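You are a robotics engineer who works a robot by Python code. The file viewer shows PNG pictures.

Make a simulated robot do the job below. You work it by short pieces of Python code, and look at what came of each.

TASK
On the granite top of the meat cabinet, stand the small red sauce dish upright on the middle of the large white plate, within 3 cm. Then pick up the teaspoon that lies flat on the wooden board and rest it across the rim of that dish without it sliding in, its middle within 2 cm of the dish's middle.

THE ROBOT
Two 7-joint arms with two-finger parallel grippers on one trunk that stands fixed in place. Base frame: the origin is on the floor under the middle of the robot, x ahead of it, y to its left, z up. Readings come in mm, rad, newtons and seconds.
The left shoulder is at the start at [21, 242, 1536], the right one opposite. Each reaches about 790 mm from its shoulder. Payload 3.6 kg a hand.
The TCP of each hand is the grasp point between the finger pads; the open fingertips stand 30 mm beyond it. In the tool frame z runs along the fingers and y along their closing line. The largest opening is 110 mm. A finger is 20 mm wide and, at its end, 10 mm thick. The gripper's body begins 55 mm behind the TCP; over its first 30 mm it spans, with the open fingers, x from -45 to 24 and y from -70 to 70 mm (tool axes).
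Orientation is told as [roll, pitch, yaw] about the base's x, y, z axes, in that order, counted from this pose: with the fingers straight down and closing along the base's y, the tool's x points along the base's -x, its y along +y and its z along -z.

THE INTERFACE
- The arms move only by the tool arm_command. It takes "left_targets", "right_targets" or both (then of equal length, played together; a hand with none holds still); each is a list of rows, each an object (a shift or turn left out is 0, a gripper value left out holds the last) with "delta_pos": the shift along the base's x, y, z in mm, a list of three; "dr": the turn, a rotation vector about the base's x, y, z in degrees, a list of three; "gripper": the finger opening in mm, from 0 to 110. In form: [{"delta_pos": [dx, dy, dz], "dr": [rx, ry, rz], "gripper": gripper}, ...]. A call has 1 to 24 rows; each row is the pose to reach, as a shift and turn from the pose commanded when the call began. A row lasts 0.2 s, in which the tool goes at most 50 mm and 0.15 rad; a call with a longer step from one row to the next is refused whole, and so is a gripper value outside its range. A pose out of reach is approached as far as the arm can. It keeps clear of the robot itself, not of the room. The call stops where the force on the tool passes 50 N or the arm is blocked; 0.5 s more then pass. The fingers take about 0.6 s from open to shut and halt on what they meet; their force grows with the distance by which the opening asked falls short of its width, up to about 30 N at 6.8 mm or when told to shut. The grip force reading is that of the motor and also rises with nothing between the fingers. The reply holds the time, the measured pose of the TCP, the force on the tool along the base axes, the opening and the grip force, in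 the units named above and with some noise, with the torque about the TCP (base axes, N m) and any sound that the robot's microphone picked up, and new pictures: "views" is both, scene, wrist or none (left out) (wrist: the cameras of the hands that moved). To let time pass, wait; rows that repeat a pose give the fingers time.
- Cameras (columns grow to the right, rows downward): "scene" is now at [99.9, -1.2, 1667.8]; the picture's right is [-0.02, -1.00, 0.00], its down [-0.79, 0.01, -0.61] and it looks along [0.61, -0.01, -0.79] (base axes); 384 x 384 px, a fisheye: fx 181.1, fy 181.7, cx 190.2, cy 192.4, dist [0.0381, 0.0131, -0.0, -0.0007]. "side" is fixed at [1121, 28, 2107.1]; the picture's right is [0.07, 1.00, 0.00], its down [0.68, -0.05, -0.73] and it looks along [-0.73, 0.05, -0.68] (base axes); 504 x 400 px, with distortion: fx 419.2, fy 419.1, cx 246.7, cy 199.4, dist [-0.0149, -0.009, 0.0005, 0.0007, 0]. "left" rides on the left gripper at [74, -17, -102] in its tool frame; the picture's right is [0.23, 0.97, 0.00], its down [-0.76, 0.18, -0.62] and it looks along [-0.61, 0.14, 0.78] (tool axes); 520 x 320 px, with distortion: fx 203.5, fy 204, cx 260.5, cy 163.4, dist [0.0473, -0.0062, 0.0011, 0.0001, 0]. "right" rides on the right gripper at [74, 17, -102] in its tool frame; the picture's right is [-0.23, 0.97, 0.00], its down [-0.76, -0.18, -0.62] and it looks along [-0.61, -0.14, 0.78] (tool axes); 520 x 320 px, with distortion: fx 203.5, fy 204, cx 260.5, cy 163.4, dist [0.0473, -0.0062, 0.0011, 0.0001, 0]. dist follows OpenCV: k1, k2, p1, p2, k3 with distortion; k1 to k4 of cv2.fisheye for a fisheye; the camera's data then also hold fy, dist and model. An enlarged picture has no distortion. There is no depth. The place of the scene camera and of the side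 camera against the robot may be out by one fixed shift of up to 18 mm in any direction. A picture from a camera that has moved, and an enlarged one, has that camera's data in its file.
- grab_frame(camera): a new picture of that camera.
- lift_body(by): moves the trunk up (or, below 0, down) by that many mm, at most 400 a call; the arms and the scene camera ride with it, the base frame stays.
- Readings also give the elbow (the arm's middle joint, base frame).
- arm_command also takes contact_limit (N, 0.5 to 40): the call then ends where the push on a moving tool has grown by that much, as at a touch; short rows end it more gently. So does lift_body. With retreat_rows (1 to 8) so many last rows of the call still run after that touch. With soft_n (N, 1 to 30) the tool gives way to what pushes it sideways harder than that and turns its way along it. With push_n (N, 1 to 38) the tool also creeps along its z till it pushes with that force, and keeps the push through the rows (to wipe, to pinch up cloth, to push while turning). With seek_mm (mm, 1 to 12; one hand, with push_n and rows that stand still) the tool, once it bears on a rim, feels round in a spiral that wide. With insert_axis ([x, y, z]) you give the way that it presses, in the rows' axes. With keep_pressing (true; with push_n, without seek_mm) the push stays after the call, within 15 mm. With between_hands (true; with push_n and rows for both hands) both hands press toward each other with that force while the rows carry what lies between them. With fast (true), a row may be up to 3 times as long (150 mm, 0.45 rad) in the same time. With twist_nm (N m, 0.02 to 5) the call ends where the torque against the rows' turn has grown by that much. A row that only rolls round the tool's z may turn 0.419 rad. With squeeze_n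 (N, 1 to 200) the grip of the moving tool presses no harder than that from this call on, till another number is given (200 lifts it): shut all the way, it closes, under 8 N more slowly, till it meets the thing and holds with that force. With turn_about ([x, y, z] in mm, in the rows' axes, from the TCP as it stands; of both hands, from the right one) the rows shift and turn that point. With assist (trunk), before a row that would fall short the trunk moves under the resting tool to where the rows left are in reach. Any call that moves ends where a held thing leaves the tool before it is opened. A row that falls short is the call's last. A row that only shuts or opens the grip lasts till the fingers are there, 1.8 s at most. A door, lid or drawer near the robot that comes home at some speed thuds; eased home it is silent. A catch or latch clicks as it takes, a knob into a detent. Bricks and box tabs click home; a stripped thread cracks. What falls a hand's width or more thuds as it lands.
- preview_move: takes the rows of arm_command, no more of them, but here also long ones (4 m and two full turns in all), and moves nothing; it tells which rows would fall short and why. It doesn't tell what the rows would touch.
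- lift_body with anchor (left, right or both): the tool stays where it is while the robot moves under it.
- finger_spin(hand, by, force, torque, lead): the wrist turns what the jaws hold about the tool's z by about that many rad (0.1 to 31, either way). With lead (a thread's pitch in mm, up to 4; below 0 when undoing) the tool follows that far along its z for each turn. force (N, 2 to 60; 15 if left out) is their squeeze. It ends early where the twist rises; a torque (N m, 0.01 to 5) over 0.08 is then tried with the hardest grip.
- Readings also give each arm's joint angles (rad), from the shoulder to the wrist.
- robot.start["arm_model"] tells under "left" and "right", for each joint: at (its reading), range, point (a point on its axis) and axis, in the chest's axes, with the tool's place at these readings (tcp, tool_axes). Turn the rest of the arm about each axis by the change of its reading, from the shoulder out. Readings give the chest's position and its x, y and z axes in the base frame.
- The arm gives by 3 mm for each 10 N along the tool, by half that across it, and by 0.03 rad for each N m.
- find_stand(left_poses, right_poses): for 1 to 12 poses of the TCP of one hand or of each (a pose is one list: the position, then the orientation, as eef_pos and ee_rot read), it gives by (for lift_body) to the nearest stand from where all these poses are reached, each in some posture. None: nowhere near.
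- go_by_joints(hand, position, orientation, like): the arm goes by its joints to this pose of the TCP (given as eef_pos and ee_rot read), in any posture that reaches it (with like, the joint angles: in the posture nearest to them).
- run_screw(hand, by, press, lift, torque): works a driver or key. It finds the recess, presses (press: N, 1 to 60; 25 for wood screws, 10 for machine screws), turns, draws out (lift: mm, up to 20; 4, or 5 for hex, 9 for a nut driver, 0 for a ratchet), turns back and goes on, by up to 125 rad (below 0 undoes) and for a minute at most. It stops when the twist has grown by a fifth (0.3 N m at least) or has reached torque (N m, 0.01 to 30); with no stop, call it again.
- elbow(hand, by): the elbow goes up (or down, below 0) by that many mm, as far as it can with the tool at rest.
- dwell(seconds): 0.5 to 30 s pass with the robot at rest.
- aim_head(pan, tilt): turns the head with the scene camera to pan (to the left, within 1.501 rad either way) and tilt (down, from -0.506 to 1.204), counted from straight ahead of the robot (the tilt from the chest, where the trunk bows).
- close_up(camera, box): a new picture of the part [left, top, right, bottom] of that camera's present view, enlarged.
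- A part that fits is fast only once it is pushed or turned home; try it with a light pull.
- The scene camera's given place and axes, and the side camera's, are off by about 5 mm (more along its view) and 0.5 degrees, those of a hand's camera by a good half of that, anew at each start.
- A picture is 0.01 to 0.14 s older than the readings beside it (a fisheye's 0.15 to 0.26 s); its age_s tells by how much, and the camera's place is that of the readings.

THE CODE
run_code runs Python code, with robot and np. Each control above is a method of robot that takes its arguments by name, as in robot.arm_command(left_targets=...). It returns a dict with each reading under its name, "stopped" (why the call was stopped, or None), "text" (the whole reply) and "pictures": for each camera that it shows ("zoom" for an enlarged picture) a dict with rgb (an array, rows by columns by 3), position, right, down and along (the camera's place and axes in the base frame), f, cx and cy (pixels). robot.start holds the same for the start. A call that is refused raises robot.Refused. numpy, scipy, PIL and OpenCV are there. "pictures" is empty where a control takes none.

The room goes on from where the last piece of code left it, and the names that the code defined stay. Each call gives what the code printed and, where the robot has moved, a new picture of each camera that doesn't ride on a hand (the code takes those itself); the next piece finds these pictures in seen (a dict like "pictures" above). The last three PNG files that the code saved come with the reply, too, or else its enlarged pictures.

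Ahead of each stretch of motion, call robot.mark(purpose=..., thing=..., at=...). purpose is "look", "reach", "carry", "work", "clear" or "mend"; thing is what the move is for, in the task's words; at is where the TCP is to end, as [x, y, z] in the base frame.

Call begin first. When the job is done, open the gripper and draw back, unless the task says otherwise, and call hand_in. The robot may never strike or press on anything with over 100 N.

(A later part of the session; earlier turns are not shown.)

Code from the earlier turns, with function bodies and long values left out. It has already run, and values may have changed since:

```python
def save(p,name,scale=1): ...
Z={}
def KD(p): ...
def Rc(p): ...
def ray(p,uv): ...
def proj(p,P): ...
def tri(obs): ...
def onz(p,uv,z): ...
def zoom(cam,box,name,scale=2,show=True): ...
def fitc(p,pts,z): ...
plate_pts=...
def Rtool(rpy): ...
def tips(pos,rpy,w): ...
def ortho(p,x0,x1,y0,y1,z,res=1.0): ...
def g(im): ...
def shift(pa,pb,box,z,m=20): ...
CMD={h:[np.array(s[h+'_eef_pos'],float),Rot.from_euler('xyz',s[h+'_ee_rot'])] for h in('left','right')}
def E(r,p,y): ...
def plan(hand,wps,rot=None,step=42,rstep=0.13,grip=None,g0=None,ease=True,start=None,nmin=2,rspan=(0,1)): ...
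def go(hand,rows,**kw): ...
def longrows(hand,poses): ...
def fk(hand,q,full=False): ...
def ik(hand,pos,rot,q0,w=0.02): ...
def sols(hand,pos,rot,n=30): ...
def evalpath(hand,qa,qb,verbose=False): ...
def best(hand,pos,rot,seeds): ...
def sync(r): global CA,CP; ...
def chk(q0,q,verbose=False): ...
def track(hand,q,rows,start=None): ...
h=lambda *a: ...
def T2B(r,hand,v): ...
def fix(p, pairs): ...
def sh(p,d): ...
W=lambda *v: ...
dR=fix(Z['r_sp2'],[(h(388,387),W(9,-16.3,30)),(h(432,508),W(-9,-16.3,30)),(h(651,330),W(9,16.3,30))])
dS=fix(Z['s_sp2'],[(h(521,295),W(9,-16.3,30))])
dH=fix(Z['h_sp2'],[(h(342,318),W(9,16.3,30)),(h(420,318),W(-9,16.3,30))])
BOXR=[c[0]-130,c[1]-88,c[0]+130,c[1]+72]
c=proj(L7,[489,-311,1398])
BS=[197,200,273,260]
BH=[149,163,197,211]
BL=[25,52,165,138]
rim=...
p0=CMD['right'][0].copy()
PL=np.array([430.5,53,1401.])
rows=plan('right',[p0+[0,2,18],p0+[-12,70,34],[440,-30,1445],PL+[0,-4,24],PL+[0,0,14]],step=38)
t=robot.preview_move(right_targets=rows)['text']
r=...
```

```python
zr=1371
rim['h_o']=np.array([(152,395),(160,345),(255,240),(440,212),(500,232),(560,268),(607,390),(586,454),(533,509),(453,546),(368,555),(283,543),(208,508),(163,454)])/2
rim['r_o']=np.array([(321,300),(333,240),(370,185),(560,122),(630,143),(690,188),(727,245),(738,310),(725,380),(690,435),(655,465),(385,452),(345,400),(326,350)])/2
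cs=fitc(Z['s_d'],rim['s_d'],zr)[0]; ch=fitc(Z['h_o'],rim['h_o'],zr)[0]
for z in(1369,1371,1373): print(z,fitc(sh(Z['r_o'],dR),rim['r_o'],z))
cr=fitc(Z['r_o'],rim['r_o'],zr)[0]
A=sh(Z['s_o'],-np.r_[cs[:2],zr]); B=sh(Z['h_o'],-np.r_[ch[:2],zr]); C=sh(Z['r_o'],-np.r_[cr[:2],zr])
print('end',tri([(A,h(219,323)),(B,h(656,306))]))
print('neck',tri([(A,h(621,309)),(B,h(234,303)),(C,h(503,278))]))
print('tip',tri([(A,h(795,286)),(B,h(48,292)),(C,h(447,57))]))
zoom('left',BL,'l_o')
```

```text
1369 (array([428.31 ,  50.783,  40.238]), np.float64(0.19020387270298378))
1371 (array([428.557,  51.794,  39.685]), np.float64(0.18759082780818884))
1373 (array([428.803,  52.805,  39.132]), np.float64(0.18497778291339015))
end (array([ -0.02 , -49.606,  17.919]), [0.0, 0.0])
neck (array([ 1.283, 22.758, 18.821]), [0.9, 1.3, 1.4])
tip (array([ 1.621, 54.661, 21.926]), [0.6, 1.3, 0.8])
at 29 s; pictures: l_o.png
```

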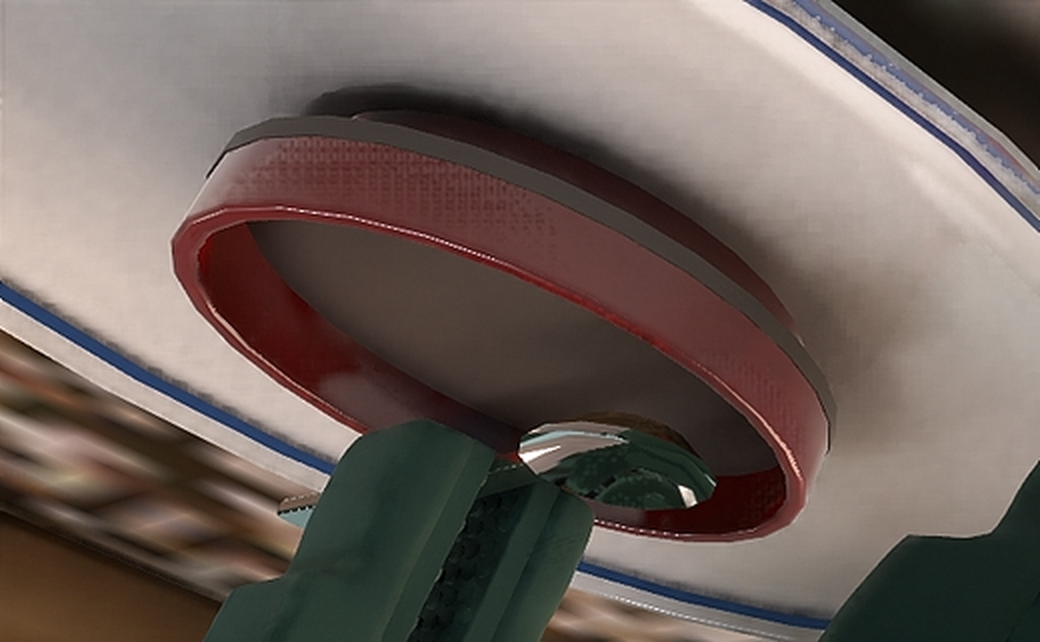

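```python
robot.mark(purpose='carry',thing='teaspoon',at=[429,52,1398.5])
rows=[{'delta_pos':[-0.6,0.4,-d]} for d in [4,8,10.5,12,13,14,15,16,17,18]]
c0=CMD['right'][1]
r=go('right',rows,contact_limit=2); last=r; CMD['right'][1]=c0
zoom('left',BL,'l_o2'); zoom('side',BS,'s_o2'); zoom('scene',BH,'h_o2')
```

```text
t: 30.7
left_eef_pos: [431.5, 277.3, 1455.4]
left_ee_rot: [0.002, -0.525, -0.61]
left_ft_force: [0.4, -0.9, -0.2]
left_wrist_torque: [-0.01, -0.01, 0.02]
left_gripper_width: 100.4
left_grasp_force: 0.1
left_joint angles: [0.473, 0.412, 0.054, 2.119, 2.728, 2.782, 1.731]
left_elbow: [175.9, 367.5, 1393.5]
right_eef_pos: [428.3, 53.4, 1399.4]
right_ee_rot: [-0.003, -0.003, -1.577]
right_ft_force: [0.5, -0.2, 1.1]
right_wrist_torque: [0.01, -0.01, 0.01]
right_gripper_width: 4.8
right_grasp_force: 15.4
right_joint angles: [1.534, 0.014, -1.665, 1.34, -2.133, 1.775, -0.789]
right_elbow: [332.3, -218.0, 1618.9]
right joints allow a turn about the tool's z of: [4.014, -2.269]
trunk travel left (down, up): [-747.0, 16.0]
chest position: [-0.3, -0.4, 1632.6]
chest axes: [[1.0, 0.0, -0.0001], [0.0, 1.0, -0.0001], [0.0001, 0.0001, 1.0]]
head pan, tilt: [-0.016, 0.915]
stopped in row 7 (right hand): the force on the tool changed by as much as was asked; the commanded pose now lies on the row's line, as far along as the tool got
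at 31 s; pictures: scene, side, l_o2.png, s_o2.png, h_o2.png
```

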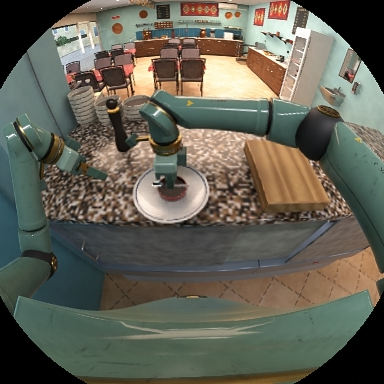

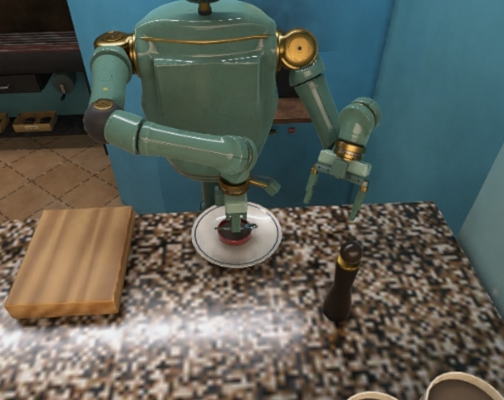

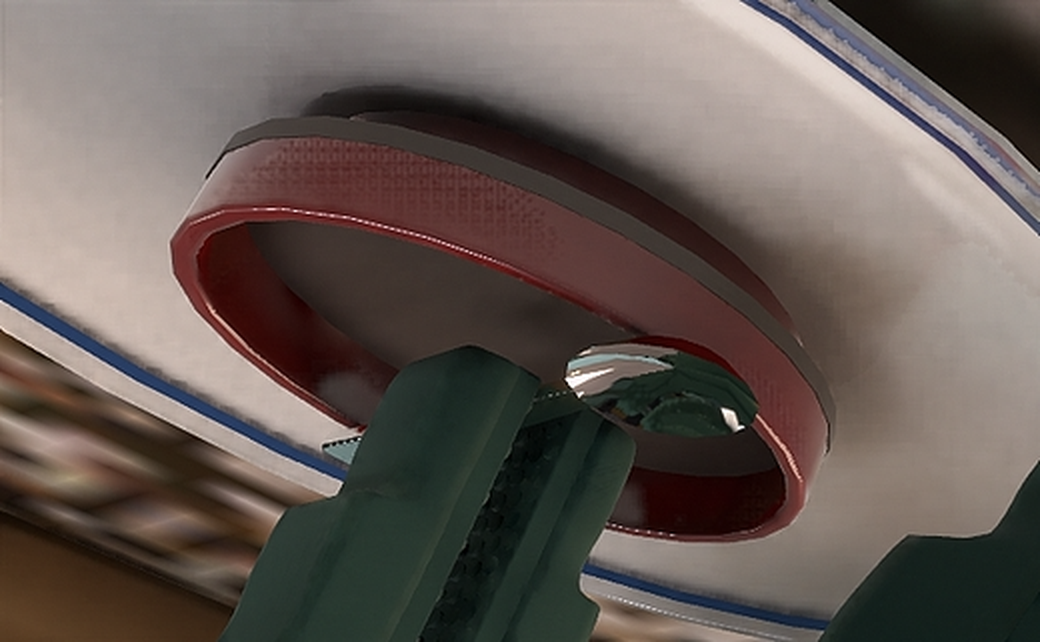

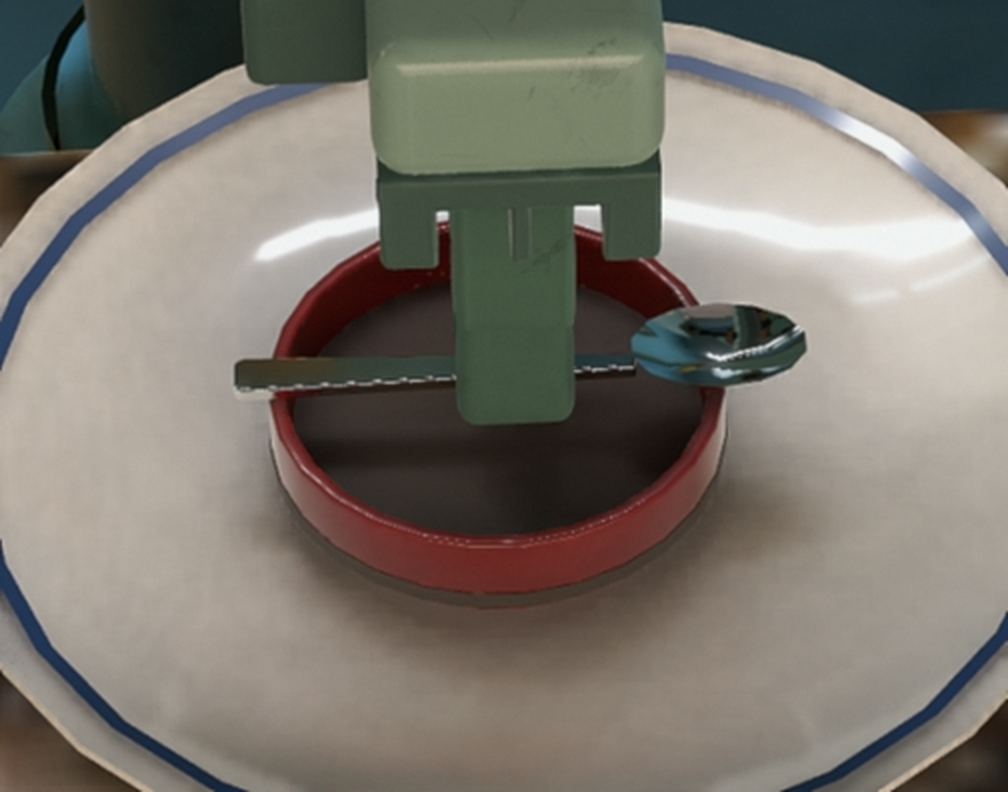

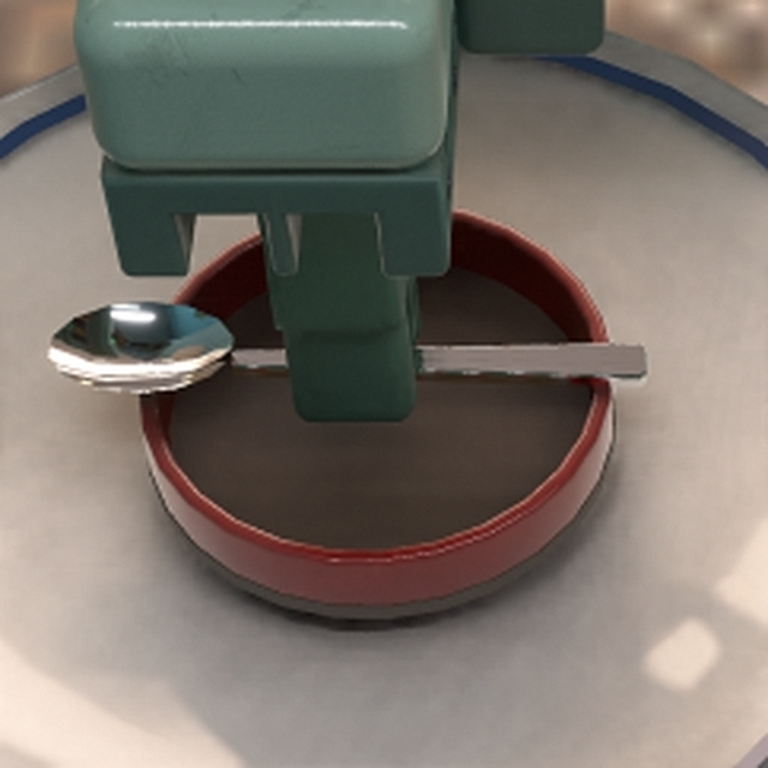

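```python
END=np.array([415,-90,1510.])
robot.mark(purpose='clear',thing='teaspoon',at=END.tolist())
r=go('right',[{'gripper':24}]); last=r
zoom('right',BOXR,'r_o3'); zoom('side',BS,'s_o3'); zoom('scene',BH,'h_o3')
```

```text
t: 31.7
left_eef_pos: [431.5, 277.4, 1455.4]
left_ee_rot: [0.002, -0.525, -0.61]
left_ft_force: [-1.1, -0.1, 0.2]
left_mean force: [0.14, -0.19, -0.27]
left_wrist_torque: [0.0, 0.02, 0.02]
left_gripper_width: 100.4
left_grasp_force: 0.0
left_joint angles: [0.473, 0.414, 0.054, 2.119, 2.728, 2.782, 1.731]
left_elbow: [175.9, 367.5, 1393.5]
right_eef_pos: [429.5, 52.8, 1400.2]
right_ee_rot: [-0.005, -0.003, -1.577]
right_ft_force: [0.2, -0.7, 0.4]
right_mean force: [-0.17, -0.3, 0.94]
right_wrist_torque: [0.0, -0.01, -0.03]
right_gripper_width: 23.8
right_grasp_force: 0.0
right_joint angles: [1.534, 0.014, -1.665, 1.337, -2.131, 1.775, -0.791]
right_elbow: [329.4, -215.0, 1620.8]
right joints allow a turn about the tool's z of: [4.014, -2.269]
trunk travel left (down, up): [-747.0, 16.0]
chest position: [-0.3, -0.3, 1632.6]
chest axes: [[1.0, 0.0, -0.0001], [0.0, 1.0, -0.0002], [0.0001, 0.0002, 1.0]]
head pan, tilt: [-0.016, 0.915]
at 32 s; pictures: scene, side, r_o3.png, s_o3.png, h_o3.png
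```

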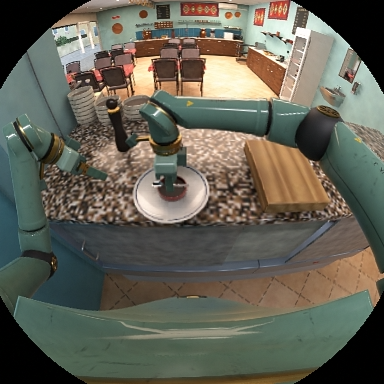

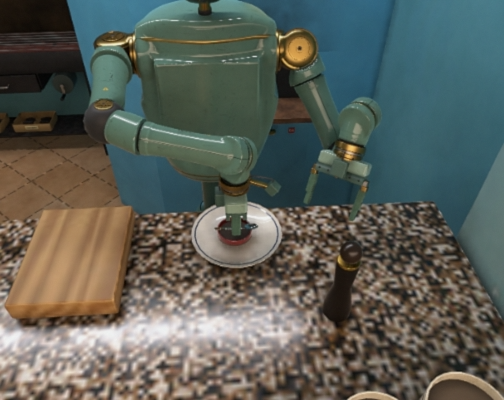

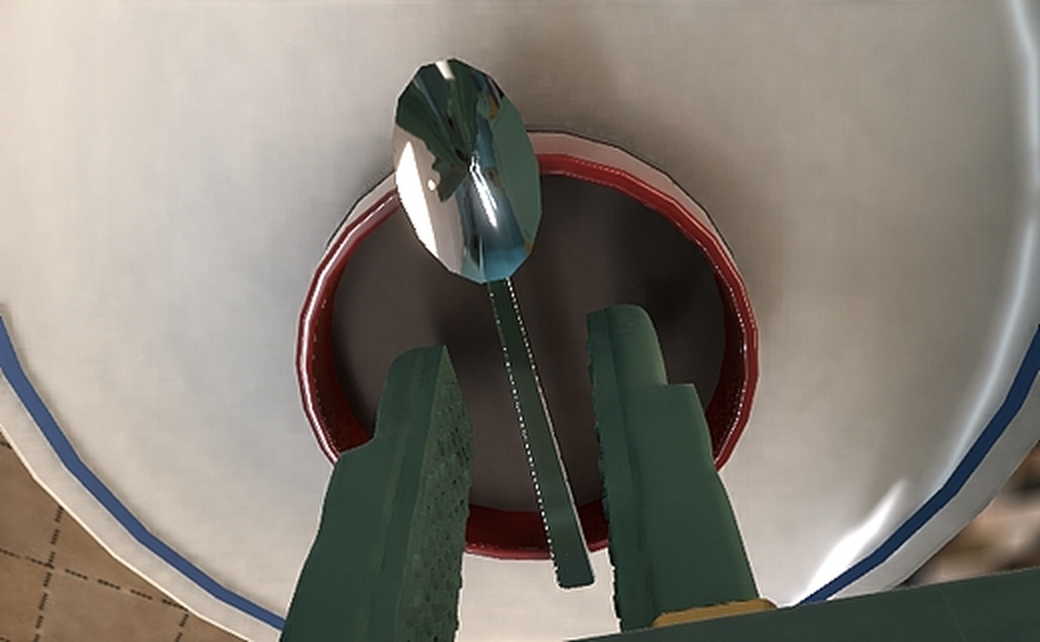

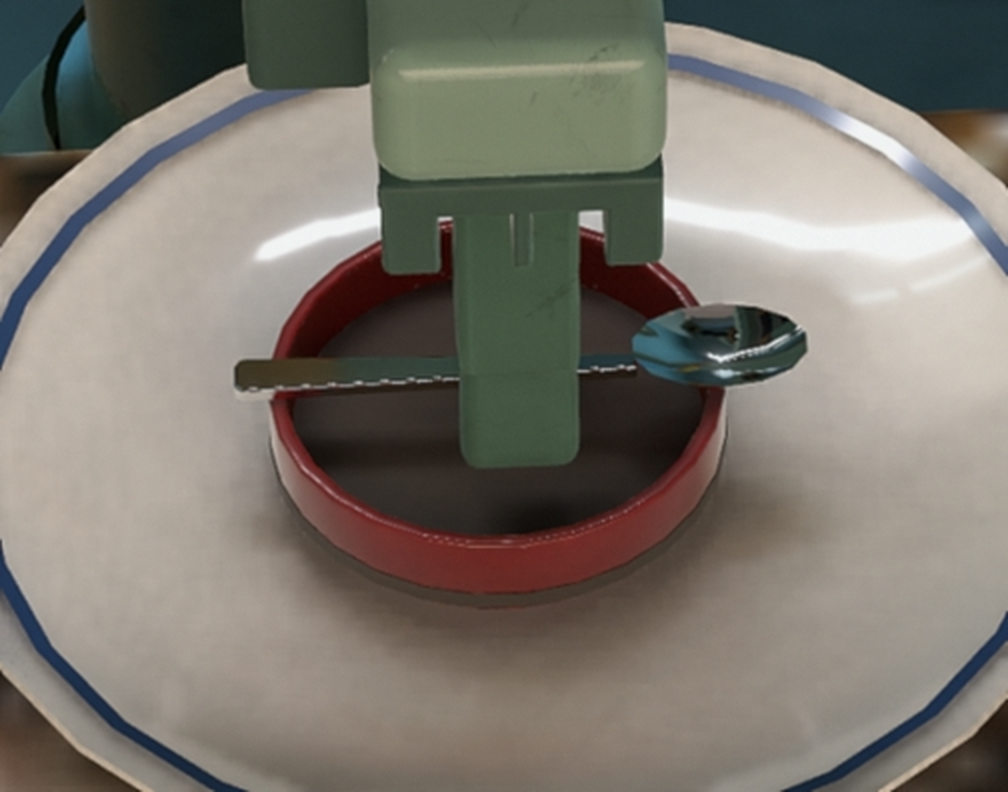

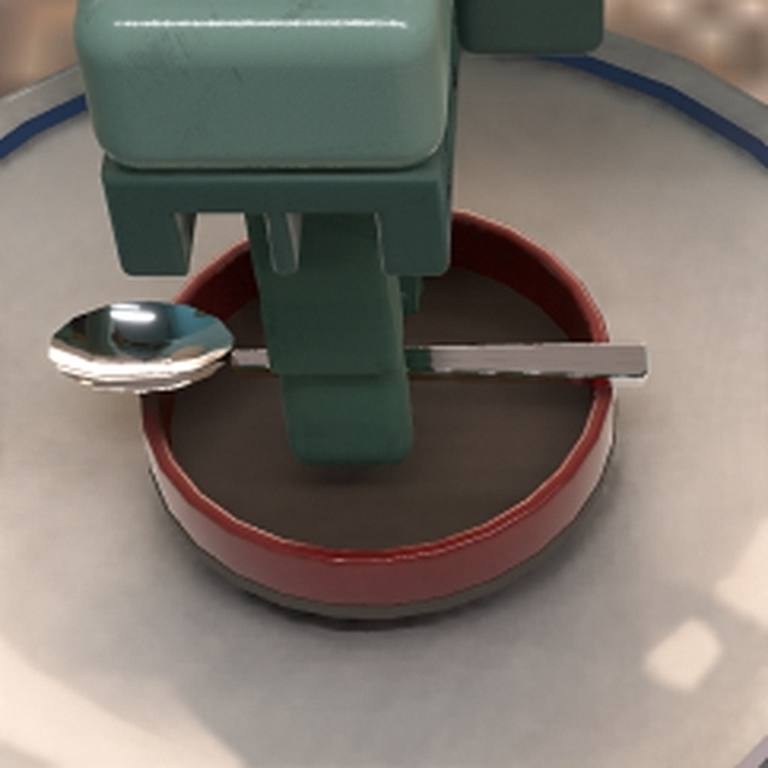

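```python
p0=CMD['right'][0].copy()
rows=plan('right',[p0+[0,0,30],p0+[-3,-25,72],END],step=42)
for k,w in enumerate(rows): w['gripper']=float(24+(110-24)*k/(len(rows)-1))
t=robot.preview_move(right_targets=rows)['text']; print(len(rows),t)
if t.startswith('every'):
    r=go('right',rows); last=r
    zoom('left',BL,'l_f'); zoom('side',BS,'s_f'); zoom('scene',BH,'h_f')
    d=fitc(Z['s_f'],rim['s_d'],1371)[0]; p=fitc(Z['s_plate'],plate_pts['s_plate'],1360)[0]
    m=(onz(Z['s_f'],h(235,375),1375)+onz(Z['s_f'],h(806,338),1379))/2
    print('dish-plate',d[:2]-p[:2],'spoon-dish',m[:2]-d[:2])
```

```text
7 every row is in reach
t: 34.3
left_eef_pos: [431.5, 277.5, 1455.4]
left_ee_rot: [0.002, -0.525, -0.61]
left_ft_force: [-0.4, -0.1, -0.9]
left_wrist_torque: [-0.02, 0.02, 0.01]
left_gripper_width: 100.4
left_grasp_force: 0.1
left_joint angles: [0.475, 0.414, 0.052, 2.119, 2.728, 2.784, 1.733]
left_elbow: [177.6, 367.0, 1394.4]
right_eef_pos: [415.8, -90.1, 1510.6]
right_ee_rot: [0.002, 0.002, -1.577]
right_ft_force: [0.2, -0.5, 0.0]
right_wrist_torque: [0.02, -0.03, 0.0]
right_gripper_width: 109.6
right_grasp_force: 0.0
right_joint angles: [1.768, 0.476, -1.604, 1.761, -2.019, 1.943, -0.911]
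right_elbow: [304.6, -359.0, 1689.4]
right joints allow a turn about the tool's z of: [4.363, -2.094]
trunk travel left (down, up): [-747.0, 16.0]
chest position: [0.6, 1.0, 1633.2]
chest axes: [[1.0, 0.0, -0.0001], [0.0, 1.0, -0.0002], [0.0001, 0.0002, 1.0]]
head pan, tilt: [-0.016, 0.915]
dish-plate [ 0.167 -5.108] spoon-dish [0.801 4.459]
at 34 s; pictures: scene, side, l_f.png, s_f.png, h_f.png
```

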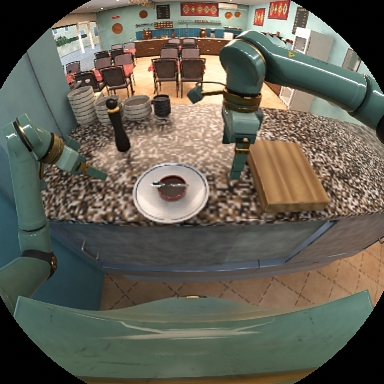

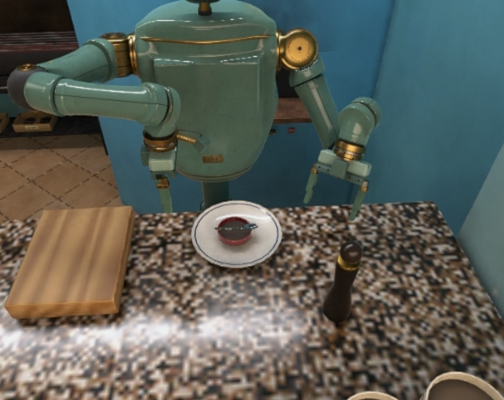

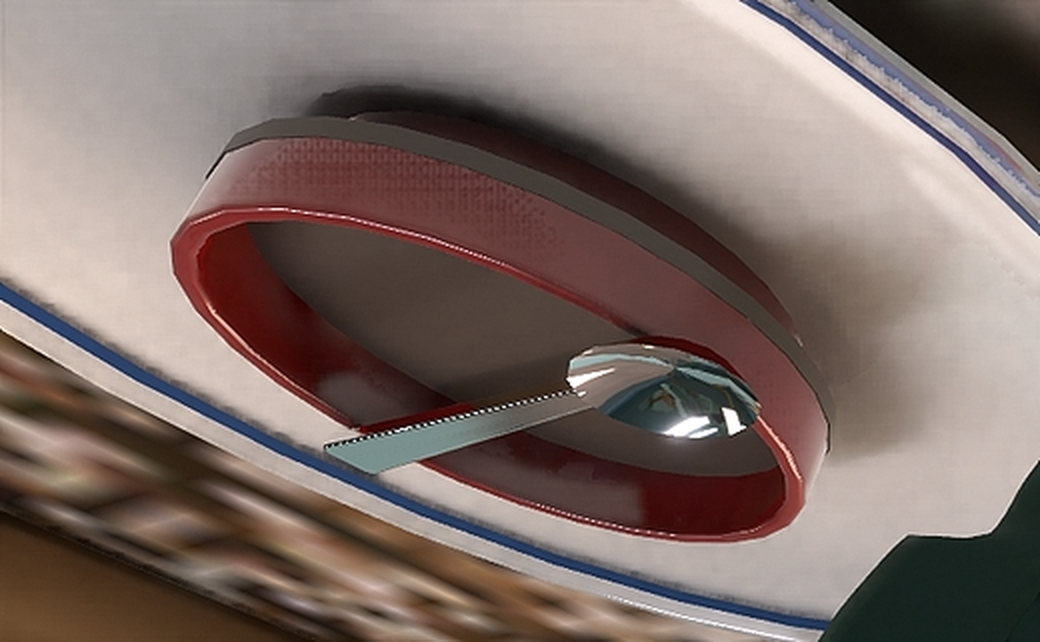

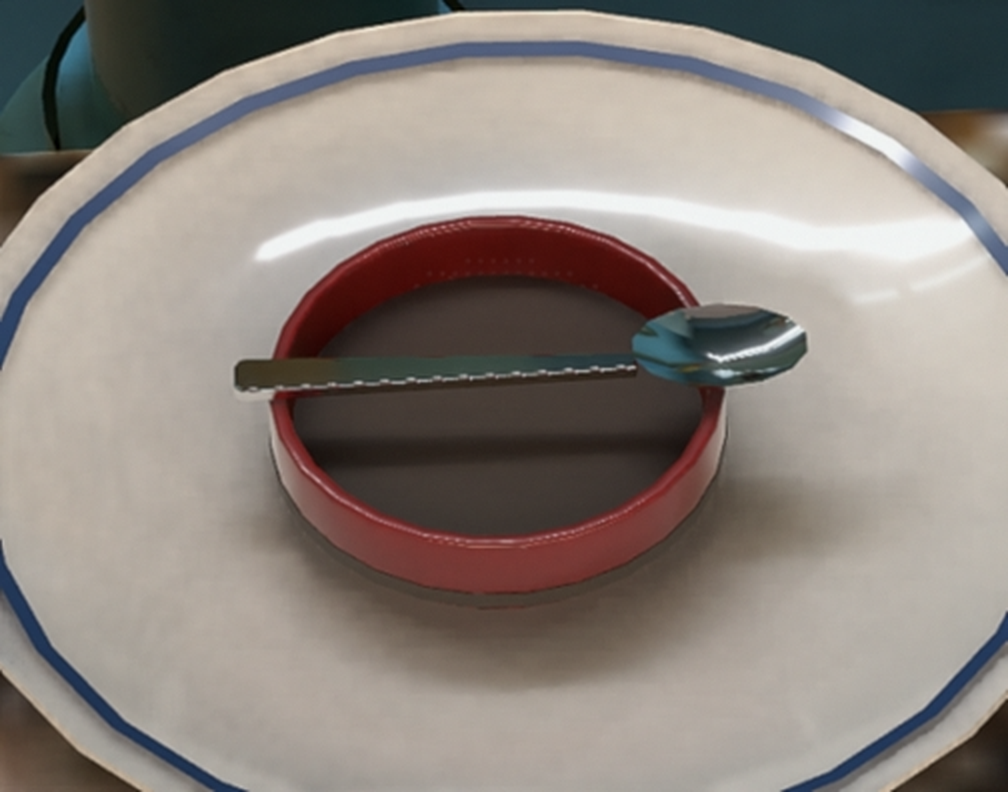

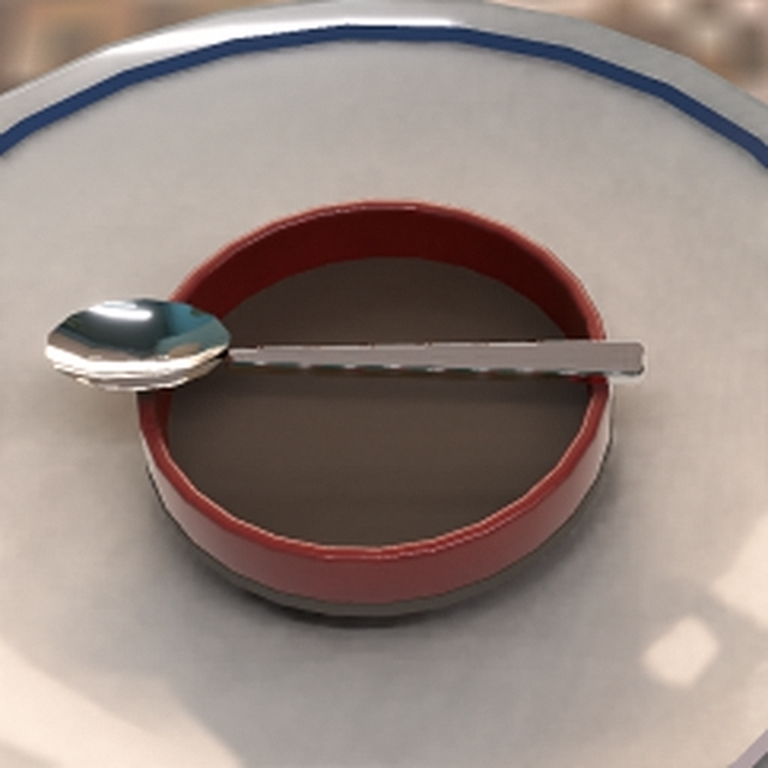

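Request:
hand_in()

```text
Handed in.
```

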